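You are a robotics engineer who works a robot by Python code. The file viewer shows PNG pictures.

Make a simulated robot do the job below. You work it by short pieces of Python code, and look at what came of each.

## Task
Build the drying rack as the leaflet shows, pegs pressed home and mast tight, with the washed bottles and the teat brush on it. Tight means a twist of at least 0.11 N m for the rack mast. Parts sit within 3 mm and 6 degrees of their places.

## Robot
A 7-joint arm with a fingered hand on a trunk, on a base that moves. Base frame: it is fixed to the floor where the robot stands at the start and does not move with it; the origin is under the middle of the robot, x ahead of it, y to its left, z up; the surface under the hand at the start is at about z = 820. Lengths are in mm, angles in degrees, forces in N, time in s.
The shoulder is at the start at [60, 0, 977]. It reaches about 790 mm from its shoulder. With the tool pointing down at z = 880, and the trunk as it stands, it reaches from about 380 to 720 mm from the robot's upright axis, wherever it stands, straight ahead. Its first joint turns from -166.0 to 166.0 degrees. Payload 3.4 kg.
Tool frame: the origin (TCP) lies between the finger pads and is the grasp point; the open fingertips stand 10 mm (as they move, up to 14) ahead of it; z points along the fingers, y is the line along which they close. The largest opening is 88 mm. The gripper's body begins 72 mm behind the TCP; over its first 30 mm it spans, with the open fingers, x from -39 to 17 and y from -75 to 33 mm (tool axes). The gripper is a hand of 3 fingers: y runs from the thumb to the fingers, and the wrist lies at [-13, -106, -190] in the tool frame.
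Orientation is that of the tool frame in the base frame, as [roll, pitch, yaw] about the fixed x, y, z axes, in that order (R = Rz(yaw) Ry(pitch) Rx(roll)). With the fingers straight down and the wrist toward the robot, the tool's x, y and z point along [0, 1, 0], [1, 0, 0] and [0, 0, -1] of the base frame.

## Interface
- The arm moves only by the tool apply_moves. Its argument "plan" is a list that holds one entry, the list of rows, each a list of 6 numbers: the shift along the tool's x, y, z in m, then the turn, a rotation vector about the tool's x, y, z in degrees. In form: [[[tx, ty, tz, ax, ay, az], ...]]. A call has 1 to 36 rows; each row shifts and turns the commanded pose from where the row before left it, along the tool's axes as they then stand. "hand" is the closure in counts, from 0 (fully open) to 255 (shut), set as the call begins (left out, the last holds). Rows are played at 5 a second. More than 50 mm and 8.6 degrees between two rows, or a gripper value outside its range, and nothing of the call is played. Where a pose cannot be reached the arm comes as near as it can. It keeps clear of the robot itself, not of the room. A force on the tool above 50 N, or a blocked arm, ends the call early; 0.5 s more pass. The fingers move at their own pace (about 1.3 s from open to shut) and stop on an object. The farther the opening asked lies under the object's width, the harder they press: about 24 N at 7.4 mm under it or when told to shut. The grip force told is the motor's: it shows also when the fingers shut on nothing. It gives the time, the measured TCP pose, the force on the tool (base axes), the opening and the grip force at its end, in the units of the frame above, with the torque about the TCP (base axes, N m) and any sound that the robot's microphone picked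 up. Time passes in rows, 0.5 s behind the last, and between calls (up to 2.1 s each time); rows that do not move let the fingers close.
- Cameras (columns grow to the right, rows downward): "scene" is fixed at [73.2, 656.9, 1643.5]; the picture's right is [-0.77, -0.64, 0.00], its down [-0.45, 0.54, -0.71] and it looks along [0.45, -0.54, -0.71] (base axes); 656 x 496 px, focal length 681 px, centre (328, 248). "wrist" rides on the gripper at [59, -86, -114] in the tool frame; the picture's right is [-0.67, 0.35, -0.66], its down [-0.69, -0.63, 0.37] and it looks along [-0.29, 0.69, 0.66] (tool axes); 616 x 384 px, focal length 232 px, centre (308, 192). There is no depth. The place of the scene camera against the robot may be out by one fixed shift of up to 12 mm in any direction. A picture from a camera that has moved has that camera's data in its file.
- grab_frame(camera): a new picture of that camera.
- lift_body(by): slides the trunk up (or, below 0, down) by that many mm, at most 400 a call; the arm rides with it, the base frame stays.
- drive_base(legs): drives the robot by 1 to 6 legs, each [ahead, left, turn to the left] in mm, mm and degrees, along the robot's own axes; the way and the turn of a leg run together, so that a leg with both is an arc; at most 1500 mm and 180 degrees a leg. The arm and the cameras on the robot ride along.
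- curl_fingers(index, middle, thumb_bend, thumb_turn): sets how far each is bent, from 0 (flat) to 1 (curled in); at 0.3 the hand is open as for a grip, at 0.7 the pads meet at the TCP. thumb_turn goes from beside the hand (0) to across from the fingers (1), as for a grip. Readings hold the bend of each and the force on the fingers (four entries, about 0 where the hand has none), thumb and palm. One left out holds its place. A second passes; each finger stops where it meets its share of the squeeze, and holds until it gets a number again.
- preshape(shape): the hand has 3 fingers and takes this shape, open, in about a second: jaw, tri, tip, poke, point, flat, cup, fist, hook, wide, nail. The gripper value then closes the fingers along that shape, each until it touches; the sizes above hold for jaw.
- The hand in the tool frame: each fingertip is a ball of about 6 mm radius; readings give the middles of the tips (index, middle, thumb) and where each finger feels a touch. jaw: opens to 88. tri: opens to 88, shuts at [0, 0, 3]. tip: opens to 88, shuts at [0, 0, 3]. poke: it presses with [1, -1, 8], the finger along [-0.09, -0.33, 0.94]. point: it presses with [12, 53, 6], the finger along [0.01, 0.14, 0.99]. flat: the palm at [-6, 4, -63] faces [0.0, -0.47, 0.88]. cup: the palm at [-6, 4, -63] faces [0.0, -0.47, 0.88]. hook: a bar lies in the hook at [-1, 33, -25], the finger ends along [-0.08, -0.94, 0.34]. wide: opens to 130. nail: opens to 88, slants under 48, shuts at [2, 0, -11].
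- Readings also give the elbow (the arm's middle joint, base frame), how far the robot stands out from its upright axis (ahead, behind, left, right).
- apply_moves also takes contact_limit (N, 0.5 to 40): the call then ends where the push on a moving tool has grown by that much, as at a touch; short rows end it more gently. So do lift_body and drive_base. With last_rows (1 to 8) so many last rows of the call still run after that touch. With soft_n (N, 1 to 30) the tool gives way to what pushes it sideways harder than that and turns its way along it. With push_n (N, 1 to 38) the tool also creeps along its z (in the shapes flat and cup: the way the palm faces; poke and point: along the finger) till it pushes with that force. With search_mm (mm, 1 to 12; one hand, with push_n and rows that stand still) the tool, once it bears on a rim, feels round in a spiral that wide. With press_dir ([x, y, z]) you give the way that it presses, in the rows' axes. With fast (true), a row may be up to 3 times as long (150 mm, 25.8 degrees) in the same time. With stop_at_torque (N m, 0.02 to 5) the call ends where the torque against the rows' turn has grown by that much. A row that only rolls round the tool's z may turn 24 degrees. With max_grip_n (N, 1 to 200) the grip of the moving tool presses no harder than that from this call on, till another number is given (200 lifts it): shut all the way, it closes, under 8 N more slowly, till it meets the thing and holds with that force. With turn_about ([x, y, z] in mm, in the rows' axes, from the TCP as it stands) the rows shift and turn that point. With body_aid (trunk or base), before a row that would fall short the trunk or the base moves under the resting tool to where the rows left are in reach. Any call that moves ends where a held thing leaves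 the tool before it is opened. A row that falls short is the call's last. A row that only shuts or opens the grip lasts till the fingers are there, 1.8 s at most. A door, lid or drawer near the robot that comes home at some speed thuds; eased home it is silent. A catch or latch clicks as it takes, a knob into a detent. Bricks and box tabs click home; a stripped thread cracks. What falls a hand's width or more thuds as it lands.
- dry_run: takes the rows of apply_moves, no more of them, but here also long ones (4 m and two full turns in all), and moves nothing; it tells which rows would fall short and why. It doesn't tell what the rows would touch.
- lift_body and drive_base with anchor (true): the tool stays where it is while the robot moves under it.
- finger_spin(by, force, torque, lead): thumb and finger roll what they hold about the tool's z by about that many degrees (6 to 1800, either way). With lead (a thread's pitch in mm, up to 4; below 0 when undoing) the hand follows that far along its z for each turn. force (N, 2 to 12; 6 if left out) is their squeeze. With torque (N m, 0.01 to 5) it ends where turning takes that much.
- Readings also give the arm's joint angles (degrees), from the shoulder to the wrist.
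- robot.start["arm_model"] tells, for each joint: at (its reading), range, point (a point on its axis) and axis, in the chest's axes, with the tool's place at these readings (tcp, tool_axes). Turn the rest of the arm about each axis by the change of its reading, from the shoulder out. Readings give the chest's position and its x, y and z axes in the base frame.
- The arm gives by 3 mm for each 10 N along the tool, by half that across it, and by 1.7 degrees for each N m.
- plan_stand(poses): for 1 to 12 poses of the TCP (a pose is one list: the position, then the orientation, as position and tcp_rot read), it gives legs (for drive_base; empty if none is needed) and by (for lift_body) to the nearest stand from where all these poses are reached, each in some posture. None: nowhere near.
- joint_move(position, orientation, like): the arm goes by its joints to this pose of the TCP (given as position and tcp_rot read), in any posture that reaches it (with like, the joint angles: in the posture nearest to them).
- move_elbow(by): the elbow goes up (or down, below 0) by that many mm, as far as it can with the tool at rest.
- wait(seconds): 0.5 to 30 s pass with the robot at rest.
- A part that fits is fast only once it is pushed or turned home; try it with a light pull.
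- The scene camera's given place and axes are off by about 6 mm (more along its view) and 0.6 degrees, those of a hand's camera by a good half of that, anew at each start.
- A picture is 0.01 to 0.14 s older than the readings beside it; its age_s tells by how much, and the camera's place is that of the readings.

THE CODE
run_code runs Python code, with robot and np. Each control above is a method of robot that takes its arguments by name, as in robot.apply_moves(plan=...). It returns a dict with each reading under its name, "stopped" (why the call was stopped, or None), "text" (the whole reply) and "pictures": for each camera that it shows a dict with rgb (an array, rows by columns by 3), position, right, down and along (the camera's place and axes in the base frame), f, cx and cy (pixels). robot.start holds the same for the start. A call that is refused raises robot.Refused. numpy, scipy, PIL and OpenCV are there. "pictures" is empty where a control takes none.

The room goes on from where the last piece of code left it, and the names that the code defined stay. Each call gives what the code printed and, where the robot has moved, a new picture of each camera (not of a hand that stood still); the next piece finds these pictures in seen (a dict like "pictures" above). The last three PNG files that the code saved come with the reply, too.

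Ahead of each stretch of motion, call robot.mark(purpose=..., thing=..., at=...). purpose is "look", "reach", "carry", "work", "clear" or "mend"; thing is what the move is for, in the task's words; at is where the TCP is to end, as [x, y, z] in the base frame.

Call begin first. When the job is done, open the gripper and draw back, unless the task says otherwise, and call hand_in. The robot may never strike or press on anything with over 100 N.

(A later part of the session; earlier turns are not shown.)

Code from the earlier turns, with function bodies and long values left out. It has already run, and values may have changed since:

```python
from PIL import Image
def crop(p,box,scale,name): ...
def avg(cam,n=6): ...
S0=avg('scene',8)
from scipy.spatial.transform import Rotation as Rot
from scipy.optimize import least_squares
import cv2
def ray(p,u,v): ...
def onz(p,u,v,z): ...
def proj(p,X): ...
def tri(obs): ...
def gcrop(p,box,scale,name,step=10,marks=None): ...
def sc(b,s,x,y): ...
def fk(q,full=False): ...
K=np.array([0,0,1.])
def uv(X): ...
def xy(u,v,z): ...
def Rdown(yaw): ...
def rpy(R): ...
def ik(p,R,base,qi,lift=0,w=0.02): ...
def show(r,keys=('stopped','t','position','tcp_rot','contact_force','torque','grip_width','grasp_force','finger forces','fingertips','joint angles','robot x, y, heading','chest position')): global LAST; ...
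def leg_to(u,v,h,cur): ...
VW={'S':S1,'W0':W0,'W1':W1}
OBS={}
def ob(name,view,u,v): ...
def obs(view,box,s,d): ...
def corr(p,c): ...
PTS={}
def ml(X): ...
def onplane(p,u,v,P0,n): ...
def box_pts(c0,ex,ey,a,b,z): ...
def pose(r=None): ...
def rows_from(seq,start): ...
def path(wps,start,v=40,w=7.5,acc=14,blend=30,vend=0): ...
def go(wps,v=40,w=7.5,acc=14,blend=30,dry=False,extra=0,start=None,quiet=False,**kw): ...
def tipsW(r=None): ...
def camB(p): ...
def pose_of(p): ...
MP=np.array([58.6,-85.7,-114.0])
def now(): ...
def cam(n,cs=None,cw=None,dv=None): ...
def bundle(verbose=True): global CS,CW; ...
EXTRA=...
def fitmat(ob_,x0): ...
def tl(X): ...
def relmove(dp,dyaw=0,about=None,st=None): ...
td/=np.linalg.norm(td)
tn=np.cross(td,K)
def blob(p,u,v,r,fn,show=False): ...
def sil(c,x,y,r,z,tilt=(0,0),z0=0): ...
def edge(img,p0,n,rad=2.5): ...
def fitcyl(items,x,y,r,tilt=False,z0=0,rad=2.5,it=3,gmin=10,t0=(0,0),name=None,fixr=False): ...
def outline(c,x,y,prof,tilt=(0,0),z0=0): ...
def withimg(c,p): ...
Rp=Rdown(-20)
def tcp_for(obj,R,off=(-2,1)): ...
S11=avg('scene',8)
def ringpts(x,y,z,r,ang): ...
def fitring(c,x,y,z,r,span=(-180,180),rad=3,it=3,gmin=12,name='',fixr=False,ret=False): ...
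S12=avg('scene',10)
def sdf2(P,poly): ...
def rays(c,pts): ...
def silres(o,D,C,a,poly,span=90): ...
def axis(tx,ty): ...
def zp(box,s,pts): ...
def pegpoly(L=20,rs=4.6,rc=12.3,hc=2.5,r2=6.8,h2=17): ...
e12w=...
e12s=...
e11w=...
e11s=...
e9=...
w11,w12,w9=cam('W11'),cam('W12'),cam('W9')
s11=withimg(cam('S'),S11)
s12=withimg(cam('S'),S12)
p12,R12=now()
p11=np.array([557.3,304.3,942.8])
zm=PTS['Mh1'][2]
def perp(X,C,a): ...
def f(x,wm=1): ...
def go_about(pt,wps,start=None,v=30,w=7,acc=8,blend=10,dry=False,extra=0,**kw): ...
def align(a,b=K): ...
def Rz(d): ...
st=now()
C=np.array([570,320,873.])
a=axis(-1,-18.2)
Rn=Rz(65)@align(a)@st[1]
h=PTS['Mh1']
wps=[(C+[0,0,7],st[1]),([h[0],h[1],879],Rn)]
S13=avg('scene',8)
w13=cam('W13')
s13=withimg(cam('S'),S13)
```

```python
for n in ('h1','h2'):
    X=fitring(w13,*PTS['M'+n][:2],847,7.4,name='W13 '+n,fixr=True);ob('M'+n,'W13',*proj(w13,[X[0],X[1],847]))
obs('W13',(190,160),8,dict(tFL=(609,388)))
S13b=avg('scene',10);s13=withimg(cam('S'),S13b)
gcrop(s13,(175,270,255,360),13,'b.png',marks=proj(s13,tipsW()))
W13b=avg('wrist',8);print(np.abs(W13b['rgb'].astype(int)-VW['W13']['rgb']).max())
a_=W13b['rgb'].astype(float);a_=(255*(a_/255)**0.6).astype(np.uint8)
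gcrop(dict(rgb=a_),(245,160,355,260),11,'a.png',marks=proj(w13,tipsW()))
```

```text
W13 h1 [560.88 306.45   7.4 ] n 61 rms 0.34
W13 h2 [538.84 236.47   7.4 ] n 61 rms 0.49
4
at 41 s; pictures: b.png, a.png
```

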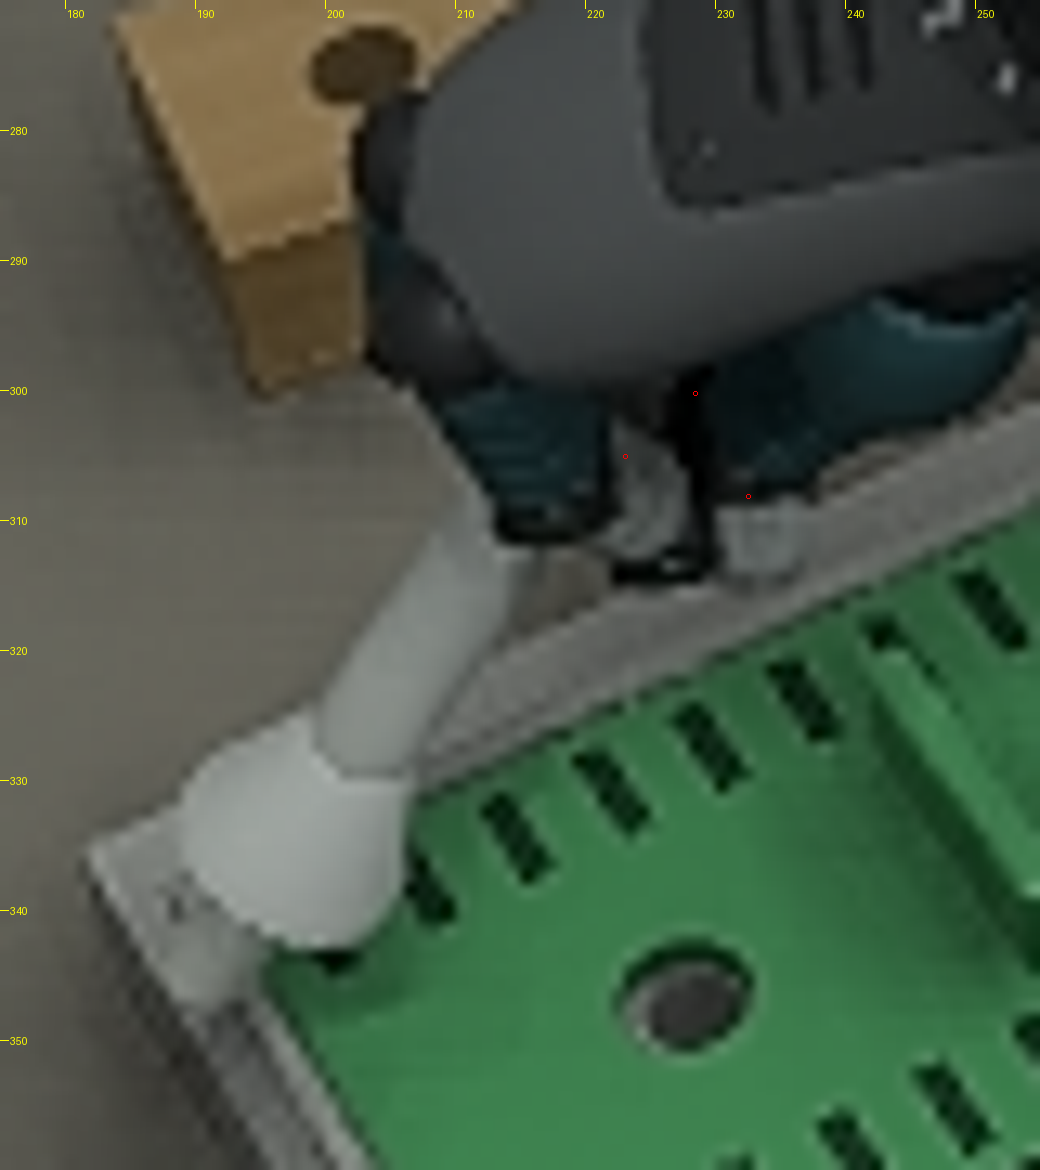

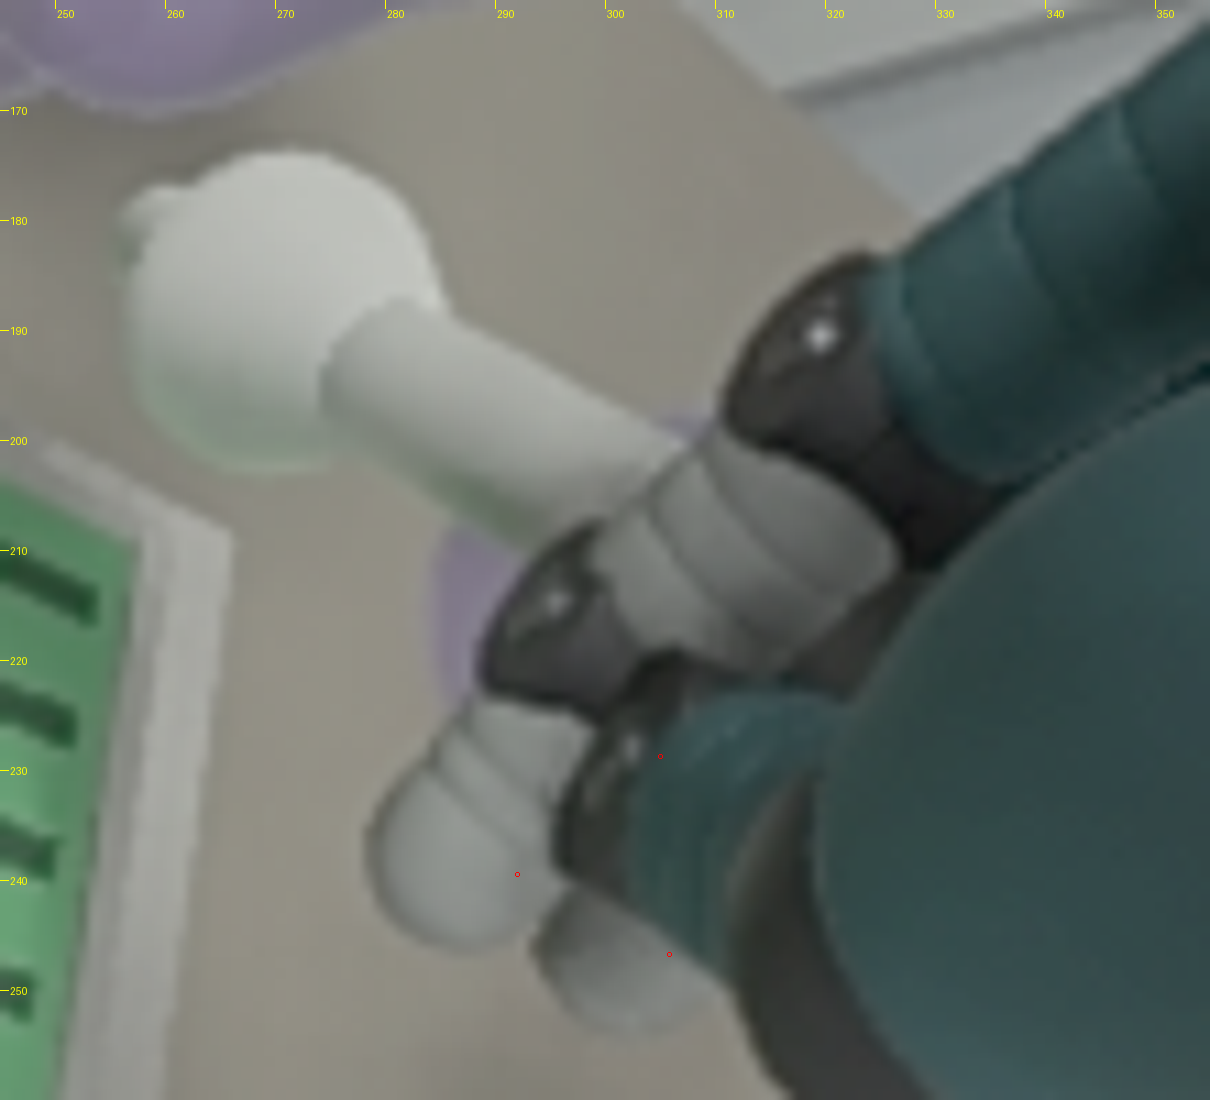

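```python
bundle(['Mh1','Mh2','tFL','h1'])
w13=cam('W13');s13=withimg(cam('S'),S13b)
e13w=zp((245,160),11,[(120,230),(135,198),(170,185),(235,158),(290,149),(350,163),(405,205),(435,270),(126,320),(137,400),(185,452),(260,473),(330,462),(480,326),(560,368),(640,411),(400,476),(480,530)])
e13s=zp((175,270),13,[(180,820),(205,765),(260,727),(295,712),(205,885),(265,935),(325,949),(380,915),(405,850),(412,800),(345,650),(420,552),(440,715),(500,622),(176,985),(205,1008),(245,975)])
def fitpeg(items,x0,poly,pri=None):
    f=lambda x:np.concatenate([silres(*rays(c,e),x[:3],axis(*x[3:5]),poly) for c,e in items]+([pri(x)] if pri else []))
    s=least_squares(f,x0,loss='soft_l1',f_scale=0.5);print(s.x,'rms %.2f'%np.sqrt(np.mean(s.fun**2)),'sd',np.sqrt(np.diag(np.linalg.inv(s.jac.T@s.jac)))*0.4);return s.x
PEG=pegpoly(20,4.4,12.5,4,5.8,19);PL=20
x=fitpeg([(w13,e13w),(s13,e13s)],[580,345,890,-20,-40],PEG)
C=x[:3];a=axis(*x[3:5]);p,R=now()
print('stub end',C-a*PL,'in tool: collar',R.T@(C-p),'axis',np.round(R.T@a*100))
for s_ in (40,50,60,70,80,87): print(s_,R.T@(C+s_*a-p))
print(np.degrees(np.arccos(a[2])))
```

```text
CS [ 1.62  2.73 -8.85 -0.41 -0.34  0.34] CW [ 2.36 -2.11 -0.26 -0.38  0.26  0.08] sd [2.94 3.05 2.67 0.14 0.15 0.11 1.03 0.79 0.87 0.1  0.11 0.09]
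h1 [558.4 306.3 844.6] sd [0.9 1.  1.3] {'S': (0.0, 0.0), 'W4': (0.1, 0.0)}
tFL [628.3 334.  844.5] sd [0.7 0.7 1.4] {'S': (-0.1, -0.2), 'W4': (-0.1, -0.3), 'W11': (0.1, 0.4), 'W12': (0.0, 0.0), 'W13': (0.5, -0.4)}
Mh1 [558.7 306.1 847.7] sd [0.6 0.7 1.3] {'S': (0.1, 0.1), 'W11': (-0.9, -0.3), 'W12': (0.3, 0.0), 'W13': (-0.1, 0.4)}
Mh2 [536.4 236.9 847.8] sd [0.6 0.7 1.3] {'S': (0.3, -0.1), 'W11': (0.0, -0.4), 'W12': (0.0, -0.2), 'W13': (-0.5, -0.1)}
[578.5 340.7 891.5 -18.4 -32.5] rms 0.43 sd [0.3 0.2 0.3 0.7 0.4]
stub end [583.9 351.1 875.3] in tool: collar [25.7 46.  37.2] axis [-41. -48. -77.]
40 [ 9.4 26.8  6.2]
50 [ 5.3 22.  -1.6]
60 [ 1.2 17.2 -9.3]
70 [ -2.9  12.3 -17.1]
80 [ -7.    7.5 -24.8]
87 [ -9.9   4.2 -30.3]
35.702130305573235
at 41 s; pictures: none, as the robot has not moved
```

```python
st=now();h=PTS['Mh1'];Rn=align(a)@st[1]
Cloc=st[1].T@(C-st[0]);aloc=st[1].T@a
tgt=np.array([h[0],h[1],h[2]+PL+5]);pT=tgt-Rn@Cloc
print(rpy(Rn),pT,'cam',pT+Rn@MP,'wrist',pT+Rn@[-13,-106,-190])
q,e,el=ik(pT,Rn,(74.8,302.1,-14.2),np.array(LAST['joint angles']));print(q,e,el)
wps=[(tgt+[3,5,8],Rn),(tgt,Rn)]
go_about(C,wps,st,dry=True)
```

```text
[np.float64(-148.14907818117413), np.float64(24.170783025427202), np.float64(148.20296669085624)] [548.9 289.2 934.3] cam [ 447.4  337.3 1039.9] wrist [ 488.8  338.5 1137.9]
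[-92.5  25.2 -82.8 108.1  23.   46.1 -70.5] 0.019591622699307414 [ 189.8  392.5 1211.9]
9 every row is in reach
fingertips at the last pose, as now bent (base frame): [[543.0, 290.0, 934.0], [557.0, 284.0, 935.0], [554.0, 296.0, 932.0]]
at 41 s; pictures: scene, wrist
```

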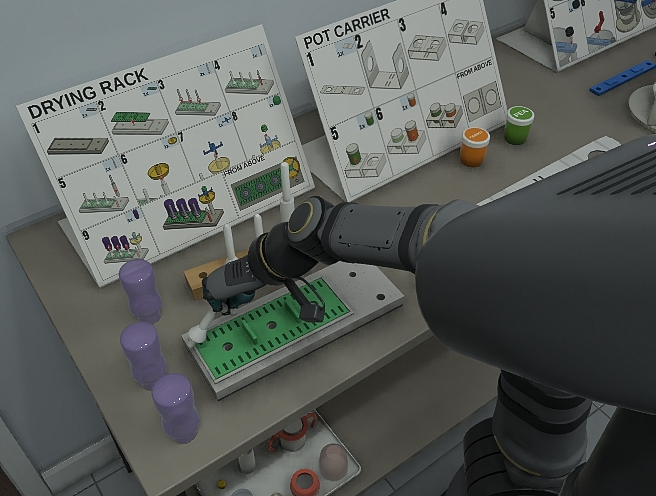

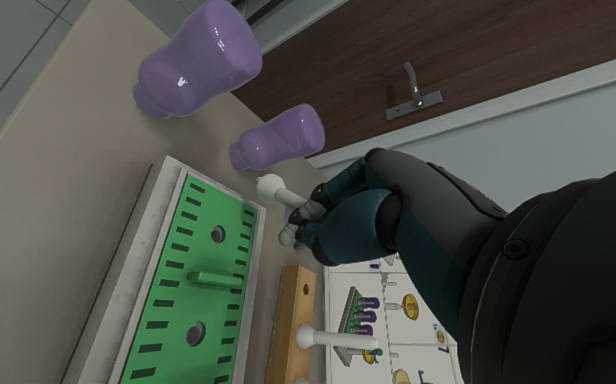

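```python
Rn=Rz(28)@align(a)@st[1];wps=[(tgt+[3,5,8],Rn),(tgt,Rn)]
seq=[(a_-R_@Cloc,R_) for a_,R_ in path(wps,(C,st[1]),30,7,8,10)]
t=robot.dry_run(plan=[rows_from(seq,st)])['text'];print(t)
if t.startswith('every row'):
    r=go_about(C,wps,st)
    VW['W14']=avg('wrist',6);S14=avg('scene',10);w14=cam('W14');s14=withimg(cam('S'),S14)
    def gam(p,g=0.6): return dict(rgb=(255*(p['rgb']/255.)**g).astype(np.uint8))
    gcrop(gam(w14),(230,150,340,250),11,'a.png',marks=[np.array(q)+0 for q in e13w])
    gcrop(s14,(190,280,270,370),12,'b.png')
```

```text
every row is in reach
fingertips at the last pose, as now bent (base frame): [[553.0, 284.0, 934.0], [568.0, 286.0, 935.0], [560.0, 295.0, 932.0]]
t: 43.6 | position: [556.6, 287.1, 933.8] | tcp_rot: [-147.9, 24.3, 176.1] | contact_force: [0.5, 0.0, 0.0] | torque: [0.0, -0.01, 0.02] | grip_width: 0.2 | grasp_force: 23.9 | finger forces: [0.0, 4.1, 0.0, 0.0, 0.1, 0.0] | fingertips: [[3.2, -4.4, -1.5], [-10.1, 0.9, 1.7], [-1.3, 8.2, -2.6]] | touch: [-, [-6.9, 16.0, -12.7], -] | joint angles: [-53.6, 4.7, -38.5, 110.8, 8.2, 41.1, -90.4] | joints allow a turn about the tool's z of: [20.0, -130.0] | robot x, y, heading: [74.4, 300.6, -14.2] | chest position: [74.8, 302.1, 977.3]
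   rows 11 err [-1.4  0.5 -0.5]
at 44 s; pictures: scene, wrist, a.png, b.png
```

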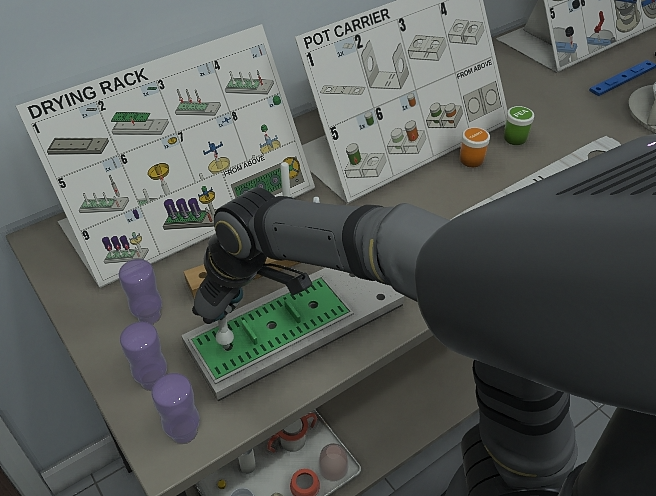

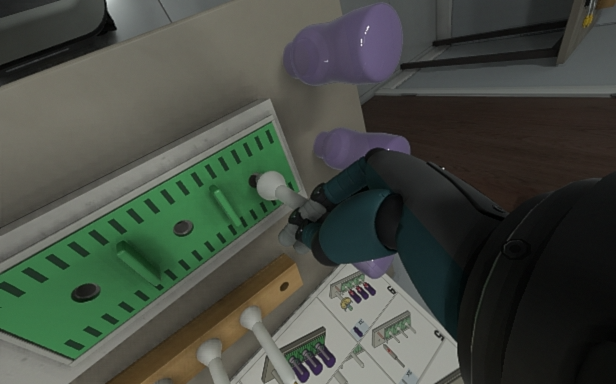

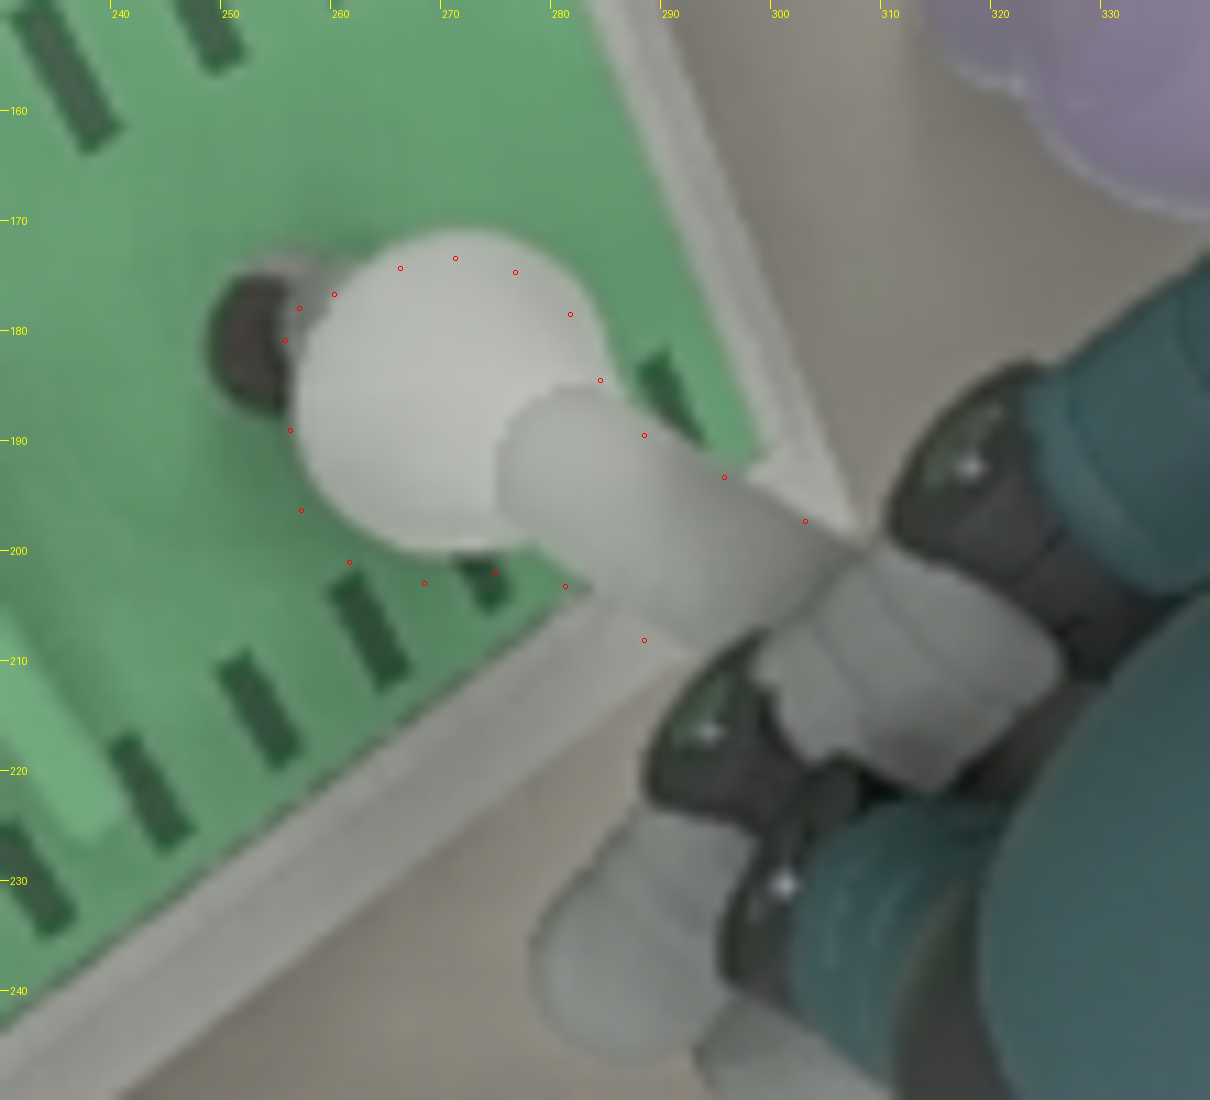

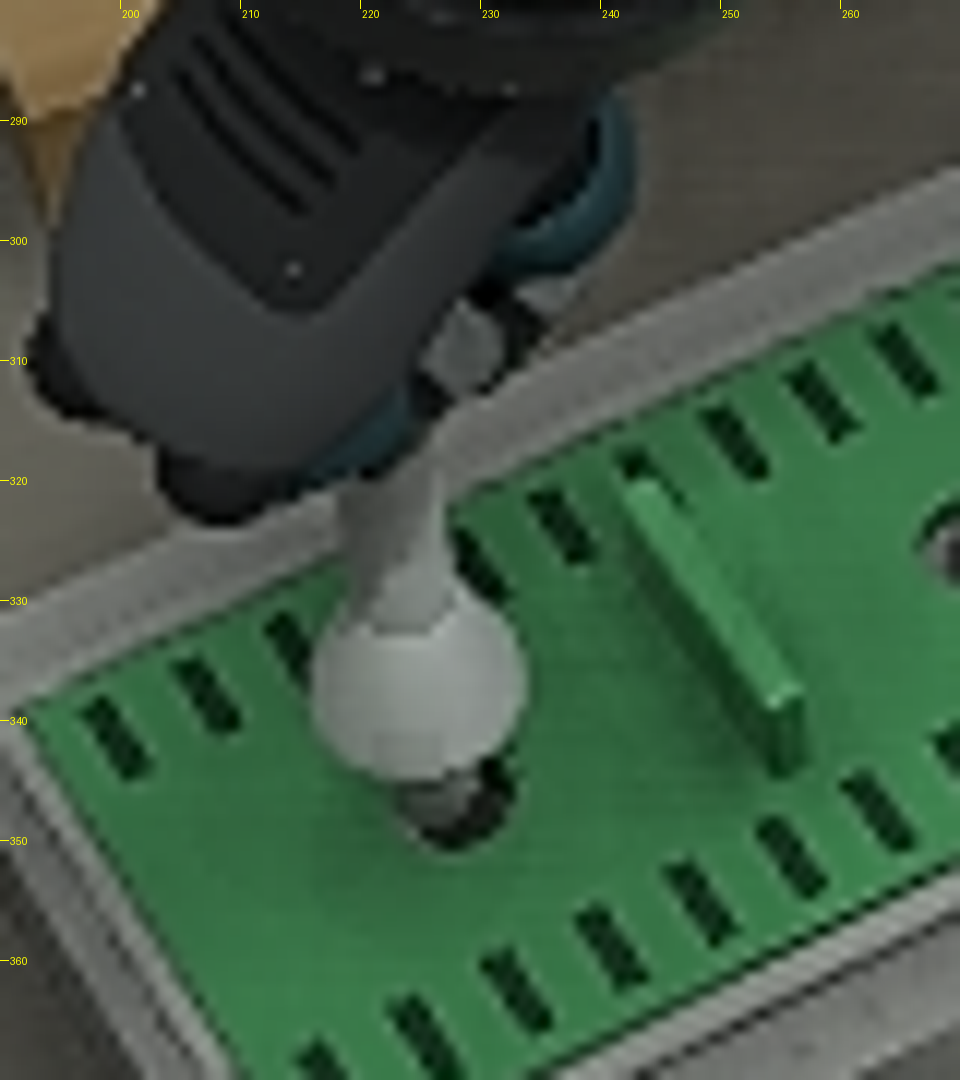

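```python
for n in ('h2','h3'):
    X=fitring(w14,*PTS['M'+n][:2],847.7,7.4,name='W14 '+n,fixr=True);ob('M'+n,'W14',*proj(w14,[X[0],X[1],847.7]))
X=fitring(w14,*PTS['Mh1'][:2],847.7,7.4,span=(-70,70),name='W14 h1',fixr=True);ob('Mh1','W14',*proj(w14,[X[0],X[1],847.7]))
bundle(['Mh1','Mh2','h1'])
w14=cam('W14');s14=withimg(cam('S'),S14)
e14w=zp((230,150),11,[(279,320),(292,292),(345,280),(400,242),(465,229),(540,250),(590,300),(612,365),(292,400),(305,470),(355,530),(440,553),(510,546),(660,422),(705,455),(555,560),(585,585)])
e14s=zp((190,280),12,[(311,690),(325,635),(335,745),(380,776),(450,775),(505,742),(528,680),(510,625),(475,592),(347,590),(447,540),(470,800),(440,824)])
x=fitpeg([(w14,e14w),(s14,e14s)],[558,306,873,0,0],PEG)
C=x[:3];a=axis(*x[3:5]);p,R=now()
print('stub end',C-a*PL,'hole',PTS['Mh1'],PTS['h1'],'in tool: collar',R.T@(C-p),Cloc,'axis',np.round(R.T@a*100))
```

```text
W14 h2 [535.78 236.19   7.4 ] n 61 rms 0.30
W14 h3 [513.45 166.82   7.4 ] n 61 rms 0.38
W14 h1 [558.2  305.03   7.4 ] n 24 rms 0.50
CS [ 1.4   2.28 -8.42 -0.42 -0.33  0.34] CW [ 2.68 -2.06 -0.22 -0.38  0.27  0.08] sd [2.9  2.95 2.62 0.14 0.14 0.11 0.81 0.69 0.84 0.1  0.11 0.09]
h1 [558.5 306.  844.9] sd [0.9 0.9 1.1] {'S': (0.0, 0.0), 'W4': (0.1, 0.0)}
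Mh1 [558.8 305.7 848. ] sd [0.6 0.6 1.1] {'S': (0.1, 0.1), 'W11': (-0.8, -0.2), 'W12': (0.3, 0.0), 'W13': (-0.1, 0.5), 'W14': (0.1, -0.1)}
Mh2 [536.4 236.7 848.1] sd [0.6 0.6 1.1] {'S': (0.3, -0.1), 'W11': (-0.0, -0.4), 'W12': (-0.0, -0.1), 'W13': (-0.5, -0.1), 'W14': (0.1, 0.1)}
[558.  308.7 871.7  -0.1  -1.2] rms 0.60 sd [0.3 0.2 0.5 0.7 0.5]
stub end [558.1 309.1 851.7] hole [558.8 305.7 848. ] [558.5 306.  844.9] in tool: collar [25.3 48.6 36.1] [25.7 46.  37.2] axis [-41. -50. -76.]
at 44 s; pictures: none, as the robot has not moved
```

```python
st=now();E=C-a*PL;Rn=align(a)@st[1];h=np.array([558.6,305.9,0]);Eloc=st[1].T@(E-st[0])
zs=[851.7,851,849,847,845,843,841,839,837,835,833,831,829]
seq=[(h+[0,0,z]-Rn@Eloc,Rn) for z in zs]
r=robot.apply_moves(plan=[rows_from(seq,st)],contact_limit=3);show(r)
p,R=now();print('stub end if no slip',p+R@Eloc)
VW['W15']=avg('wrist',6);S15=avg('scene',10);w15=cam('W15');s15=withimg(cam('S'),S15)
gcrop(gam(w15),(230,150,340,250),11,'a.png',marks=e14w)
gcrop(s15,(190,280,270,370),12,'b.png')
```

```text
t: 45.9 | position: [558.0, 286.0, 925.7] | tcp_rot: [-146.9, 24.2, 176.4] | contact_force: [-0.3, 0.2, -0.2] | torque: [-0.02, 0.0, -0.02] | grip_width: 0.2 | grasp_force: 24.2 | finger forces: [0.1, 2.5, 0.0, 0.0, 0.0, 0.1] | fingertips: [[3.9, -5.0, -0.5], [-10.1, 0.9, 1.7], [-1.3, 8.2, -2.6]] | touch: [-, [-6.9, 15.3, -13.0], -] | joint angles: [-53.3, 5.9, -38.1, 111.4, 8.3, 39.7, -90.6] | joints allow a turn about the tool's z of: [20.0, -130.0] | robot x, y, heading: [74.4, 300.6, -14.2] | chest position: [74.9, 302.2, 977.3] | stopped in row 9: the force on the tool changed by as much as was asked; the commanded pose now lies on the row's line, as far along as the tool got
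stub end if no slip [559.6 306.9 843.3]
at 46 s; pictures: scene, wrist, a.png, b.png
```

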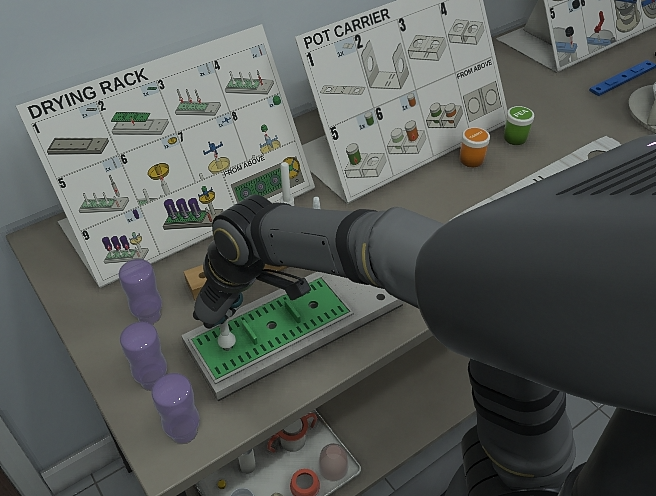

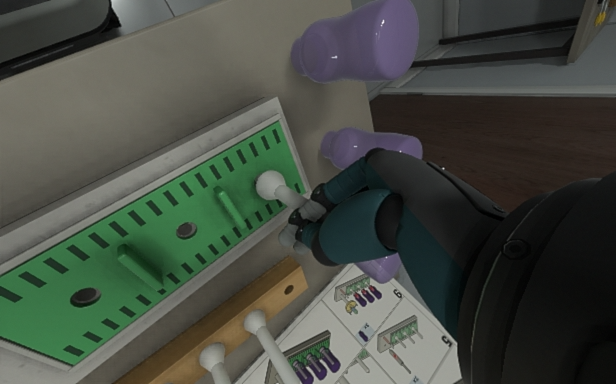

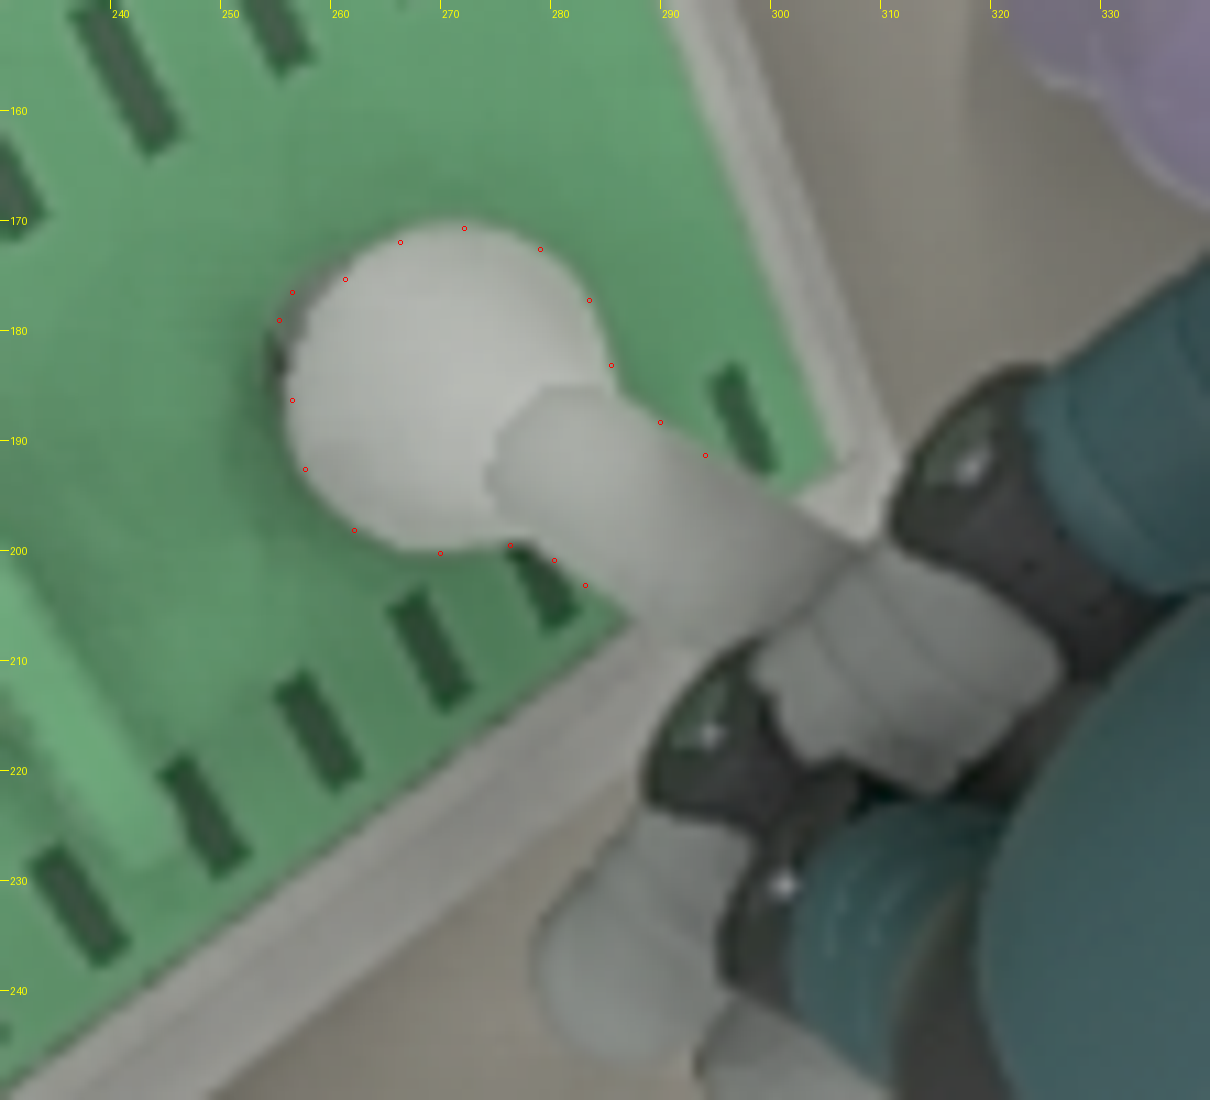

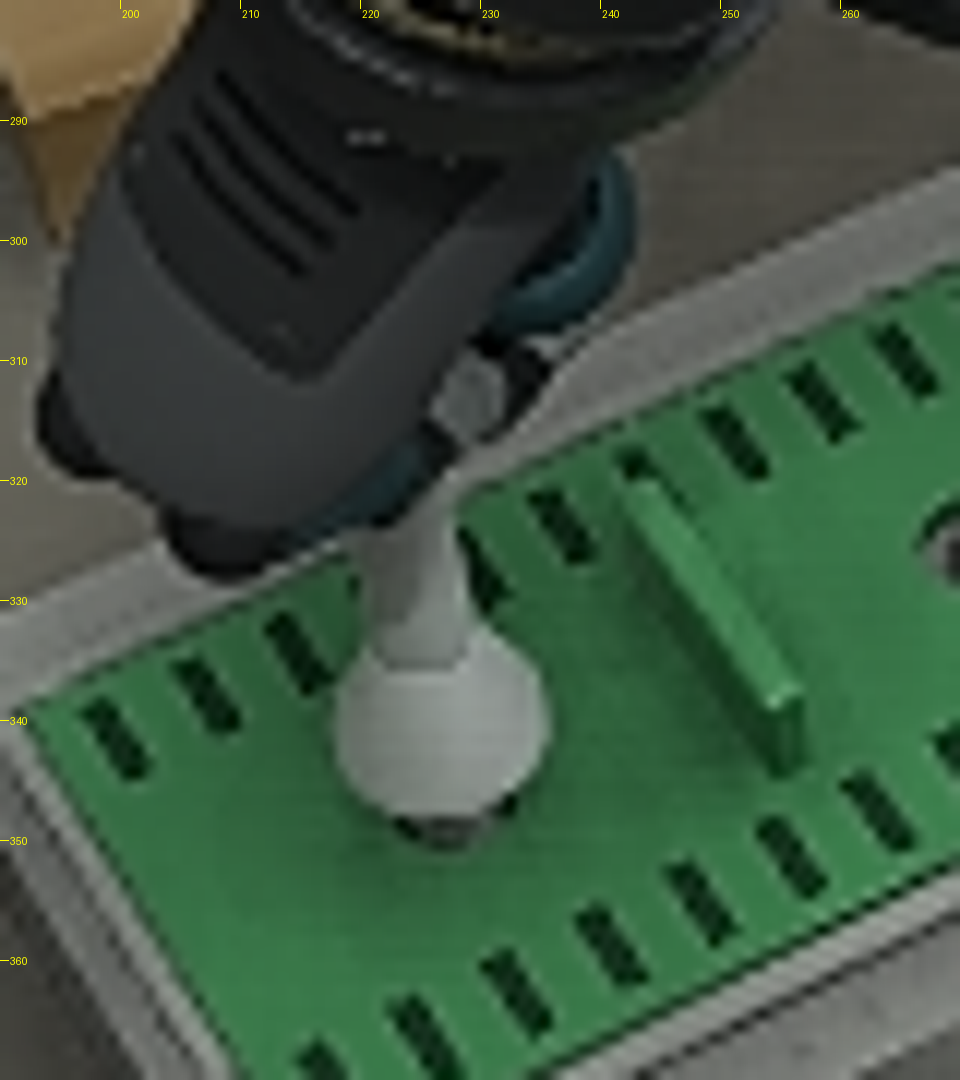

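```python
def tie(wn,holes=('h2','h3')):
    c=cam(wn)
    for n in holes:
        X=fitring(c,*PTS['M'+n][:2],PTS['M'+n][2],7.4,name=wn+' '+n,fixr=True);ob('M'+n,wn,*proj(c,[X[0],X[1],PTS['M'+n][2]]))
tie('W15');bundle(['Mh1','Mh2','h1'])
w15=cam('W15');s15=withimg(cam('S'),S15)
e15w=zp((230,150),11,[(345,270),(400,232),(465,219),(540,241),(590,295),(612,365),(285,400),(300,470),(352,530),(435,554),(500,544),(660,424),(720,462),(555,560),(610,602)])
e15s=zp((190,280),12,[(333,725),(345,680),(352,782),(395,813),(470,815),(525,780),(550,722),(535,665),(495,630),(362,570),(368,630),(464,560)])
x=fitpeg([(w15,e15w),(s15,e15s)],[558,306,865,0,0],PEG)
C=x[:3];a=axis(*x[3:5]);p,R=now()
print('stub end',C-a*PL,'hole',PTS['h1'],'in tool: collar',R.T@(C-p),'axis',np.round(R.T@a*100))
```

```text
W15 h2 [537.86 235.95   7.41] n 61 rms 0.39
W15 h3 [515.37 165.92   7.41] n 61 rms 0.42
CS [ 1.64  1.97 -8.66 -0.42 -0.35  0.35] CW [ 2.93 -2.38 -0.38 -0.39  0.27  0.08] sd [2.9  2.93 2.6  0.14 0.14 0.11 0.75 0.66 0.83 0.1  0.1  0.09]
h1 [558.6 306.  845.4] sd [0.9 0.9 1. ] {'S': (0.0, 0.0), 'W4': (0.1, 0.0)}
Mh1 [558.9 305.8 848.5] sd [0.6 0.5 1. ] {'S': (0.1, 0.1), 'W11': (-0.8, -0.2), 'W12': (0.3, 0.0), 'W13': (-0.1, 0.5), 'W14': (0.1, -0.1)}
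Mh2 [536.5 236.8 848.6] sd [0.6 0.5 1. ] {'S': (0.3, -0.1), 'W11': (-0.1, -0.4), 'W12': (-0.0, -0.1), 'W13': (-0.5, -0.1), 'W14': (0.1, 0.1), 'W15': (-0.1, 0.0)}
[557.3 307.3 864.3   0.1  -1. ] rms 0.66 sd [0.4 0.2 0.6 1.  0.5]
stub end [557.3 307.7 844.3] hole [558.6 306.  845.4] in tool: collar [27.  47.9 34.3] axis [-41. -51. -75.]
at 46 s; pictures: none, as the robot has not moved
```

```python
def steps(ds,R=None,**kw):
    """rows given as base-frame increments"""
    R=now()[1] if R is None else R
    rows=[[*map(float,R.T@np.array(d,float)/1000),0,0,0] for d in ds]
    r=robot.apply_moves(plan=[rows],**kw);show(r);return r
Eloc=R.T@(C-a*PL-p)
r=steps([[0.4,-0.6,1.2],[0.6,-1.1,0],[0,0,-1]]+[[0,0,-1.5]]*9,contact_limit=3)
p,R=now();print('stub end if no slip',p+R@Eloc)
VW['W16']=avg('wrist',6);S16=avg('scene',10);w16=cam('W16');s16=withimg(cam('S'),S16)
gcrop(gam(w16),(230,150,340,250),11,'a.png',marks=e15w)
gcrop(s16,(190,280,270,370),12,'b.png')
```

```text
t: 48.2 | position: [559.6, 283.8, 920.5] | tcp_rot: [-146.9, 24.3, 176.4] | contact_force: [-0.6, -0.4, 1.0] | torque: [0.02, 0.0, -0.01] | grip_width: 0.2 | grasp_force: 23.9 | finger forces: [0.0, 6.9, 0.0, 0.0, 0.0, 0.0] | fingertips: [[3.9, -5.0, -0.5], [-8.8, 0.5, 2.3], [-1.3, 8.2, -2.6]] | touch: [-, [-5.4, 16.8, -13.7], -] | joint angles: [-52.5, 6.5, -37.9, 111.8, 9.4, 38.9, -91.8] | joints allow a turn about the tool's z of: [20.0, -130.0] | robot x, y, heading: [74.4, 300.6, -14.2] | chest position: [74.8, 302.2, 977.2] | stopped in row 9: the force on the tool changed by as much as was asked; the commanded pose now lies on the row's line, as far along as the tool got
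stub end if no slip [557.6 305.  839.1]
at 48 s; pictures: scene, wrist, a.png, b.png
```

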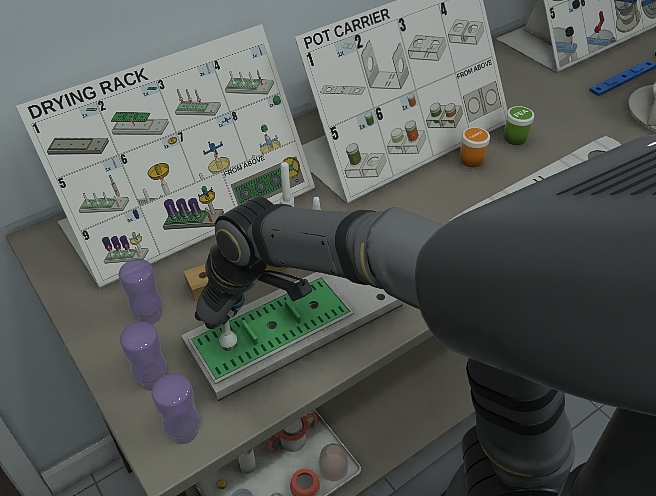

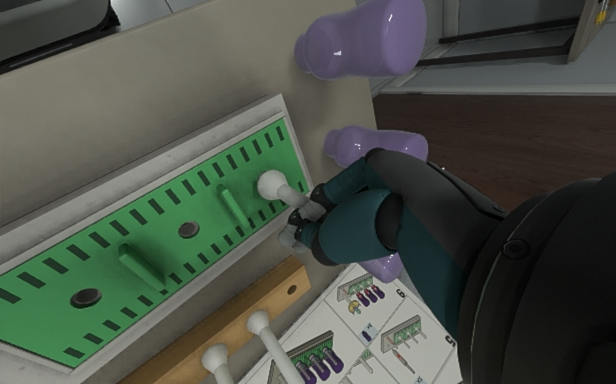

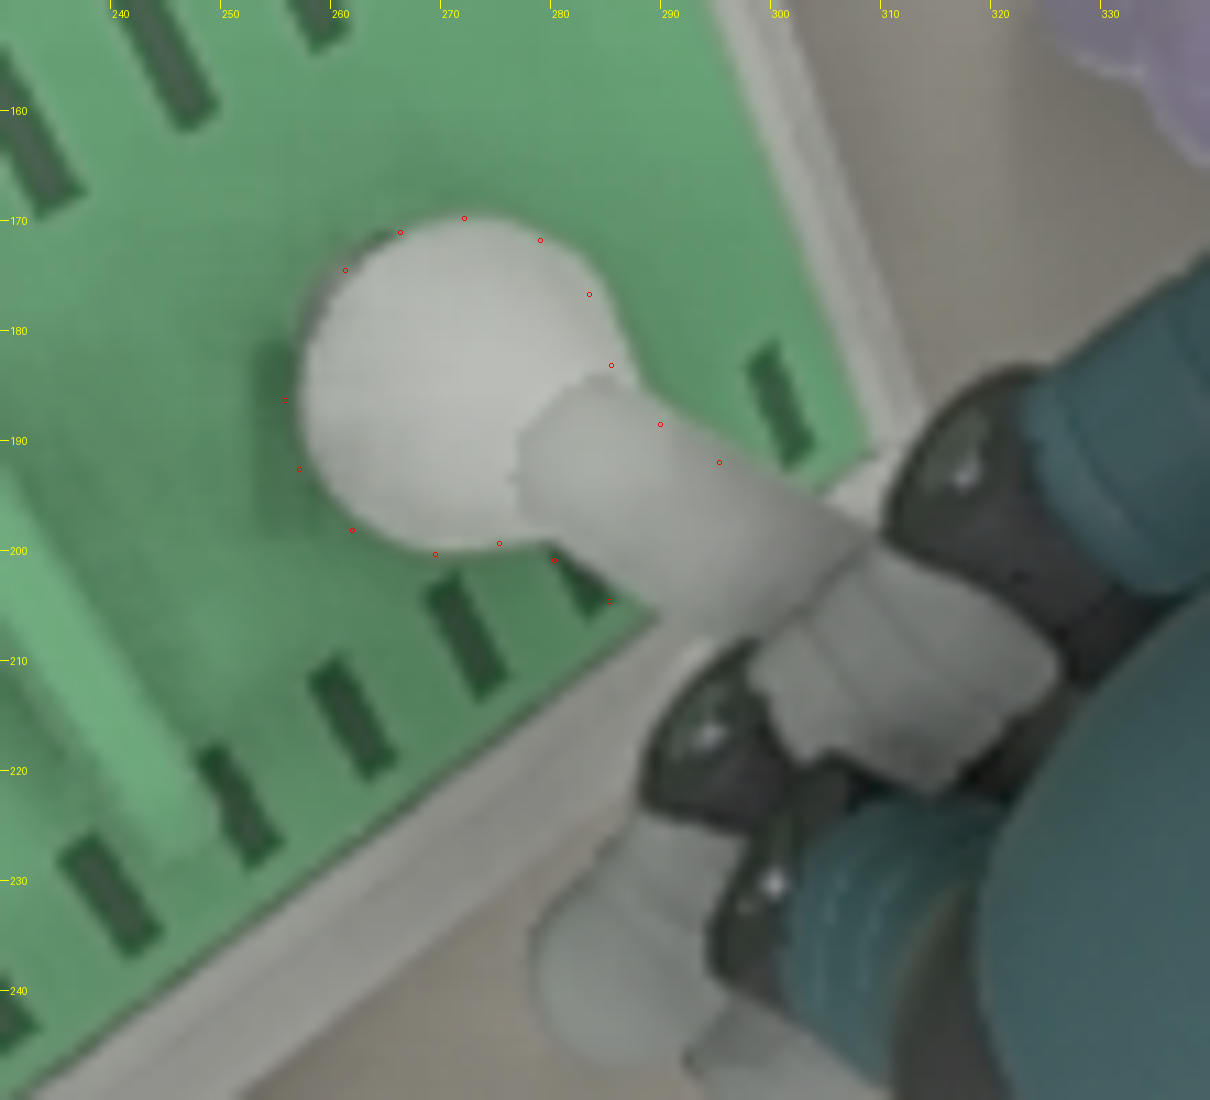

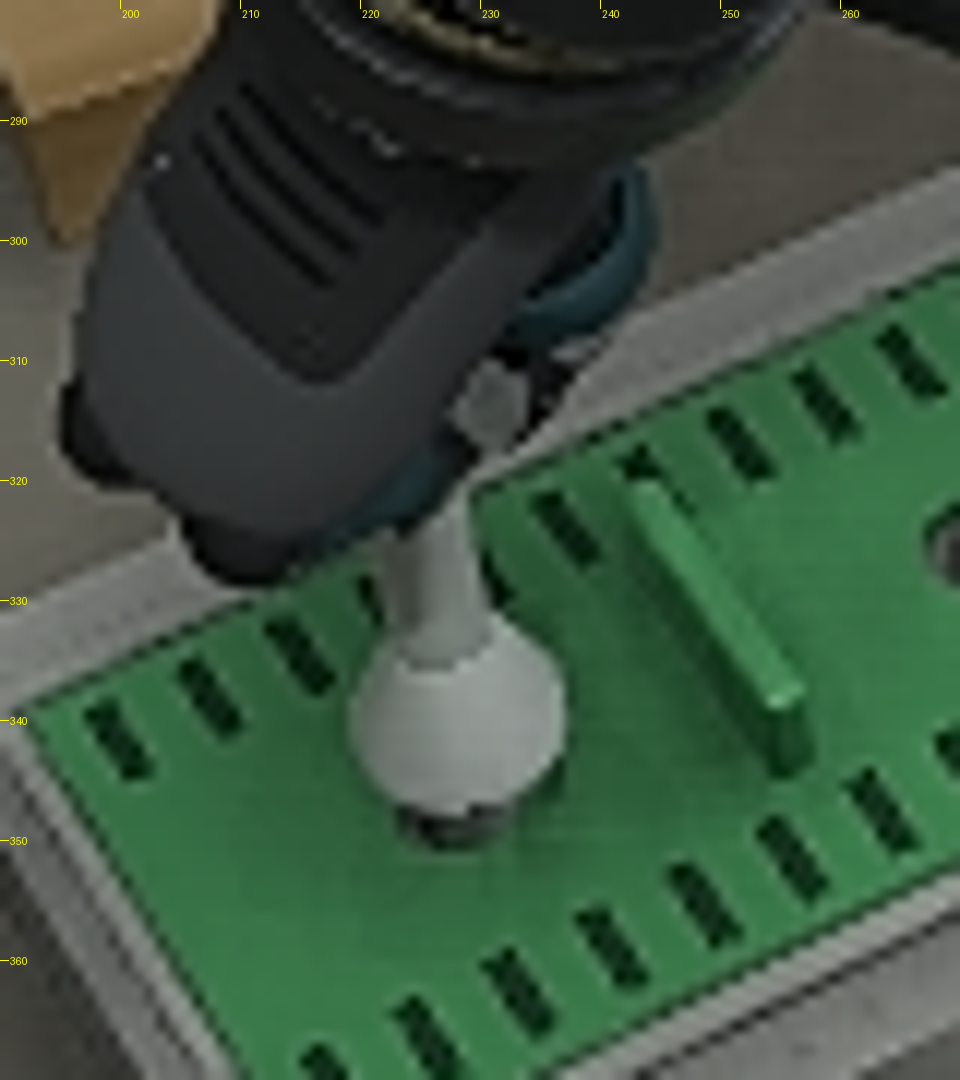

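```python
tie('W16');bundle(['Mh1','Mh2','h1'])
w16=cam('W16');s16=withimg(cam('S'),S16)
e16w=zp((230,150),11,[(345,275),(405,230),(480,214),(550,236),(600,285),(628,355),(300,400),(312,465),(360,527),(445,553),(520,543),(680,418),(740,454),(575,560),(640,604)])
e16s=zp((190,280),12,[(350,720),(362,672),(370,775),(415,808),(485,808),(543,772),(567,715),(550,658),(510,622),(380,560),(386,620),(480,560)])
x=fitpeg([(w16,e16w),(s16,e16s)],[558,306,865,0,0],PEG)
C=x[:3];a=axis(*x[3:5]);p,R=now()
print('stub end',C-a*PL,'hole',PTS['h1'],'in tool: collar',R.T@(C-p),'axis',np.round(R.T@a*100))
```

```text
W16 h2 [534.41 236.01   7.4 ] n 61 rms 0.46
W16 h3 [511.96 166.63   7.41] n 61 rms 0.38
CS [ 1.43  1.74 -8.22 -0.43 -0.32  0.34] CW [ 2.98 -2.14 -0.21 -0.39  0.28  0.07] sd [2.89 2.91 2.6  0.14 0.14 0.11 0.72 0.63 0.83 0.1  0.1  0.09]
h1 [558.6 305.7 845.3] sd [0.9 0.9 1. ] {'S': (0.0, 0.0), 'W4': (0.1, 0.0)}
Mh1 [558.8 305.5 848.4] sd [0.6 0.5 1. ] {'S': (0.1, 0.1), 'W11': (-0.8, -0.2), 'W12': (0.3, -0.0), 'W13': (-0.1, 0.5), 'W14': (0.1, -0.1)}
Mh2 [536.5 236.5 848.5] sd [0.6 0.5 1. ] {'S': (0.3, -0.0), 'W11': (-0.1, -0.4), 'W12': (-0.1, -0.1), 'W13': (-0.5, -0.0), 'W14': (0.1, 0.1), 'W15': (-0.1, 0.0), 'W16': (0.1, 0.1)}
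[557.  304.8 863.7  -1.2  -0.5] rms 0.66 sd [0.3 0.2 0.5 0.9 0.5]
stub end [557.4 305.  843.7] hole [558.6 305.7 845.3] in tool: collar [25.7 45.6 30.5] axis [-39. -51. -76.]
at 48 s; pictures: none, as the robot has not moved
```

```python
def luma(p): return p['rgb'].astype(float)@[0.3,0.5,0.2]
def darkblob(p,u,v,r):
    a=luma(p);u0,v0=int(u-r-1),int(v-r-1);n=int(2*r+4);w=a[v0:v0+n,u0:u0+n]
    yy,xx=np.mgrid[0:n,0:n];xx=xx+u0+.5;yy=yy+v0+.5;m=(xx-u)**2+(yy-v)**2<r*r
    hi=np.percentile(w[m],85);lo=np.percentile(w[m],5);k=np.clip((hi*0.85+lo*0.15-w)/((hi-lo)*0.7),0,1)*m
    return np.array([(k*xx).sum(),(k*yy).sum()])/k.sum()
# top view of the tray from any camera
def ortho(c,z,ctr,nr,dr,res=0.2):
    n=np.arange(nr[0],nr[1],res);d=np.arange(dr[0],dr[1],res)
    X=ctr[None,None]*[1,1,0]+K*z-tn[None,None]*0+(-n)[:,None,None]*tn+(-d)[None,:,None]*td
    q=proj(c,X.reshape(-1,3)).reshape(len(n),len(d),2).astype(np.float32)-0.5
    return cv2.remap(c['rgb'],q[...,0],q[...,1],cv2.INTER_CUBIC)
td=PTS['h1']-PTS['h3'];td[2]=0;td/=np.linalg.norm(td);tn=np.cross(td,K);zm=PTS['Mh1'][2]
A=ortho(s16,zm,PTS['h2'],(-65,65),(-130,120));B=ortho(w16,zm,PTS['h2'],(-65,65),(-130,120))
Image.fromarray(np.vstack([A,B])).save('a.png')
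s0=withimg(cam('S'),S0)
for n in ('h1','h2','h3','hm','hb'):
    q=darkblob(S0,*OBS[n]['S'],6);print(n,np.round(q-OBS[n]['S'],2).tolist());ob(n,'S',*q)
print(np.round(darkblob(S16,*OBS['hb']['S'],6)-OBS['hb']['S'],2).tolist(),np.round(darkblob(S16,*OBS['hm']['S'],6)-OBS['hm']['S'],2).tolist())
d=np.abs(luma(S16)-luma(S0));Image.fromarray(np.clip(d*6,0,255).astype(np.uint8)).crop((170,240,420,410)).resize((1000,680)).save('b.png')
```

```text
h1 [0.15, 0.05]
h2 [0.17, 0.2]
h3 [0.11, 0.11]
hm [0.29, 0.12]
hb [0.19, 0.23]
[0.0, 0.01] [-0.53, 1.06]
at 48 s; pictures: a.png, b.png
```

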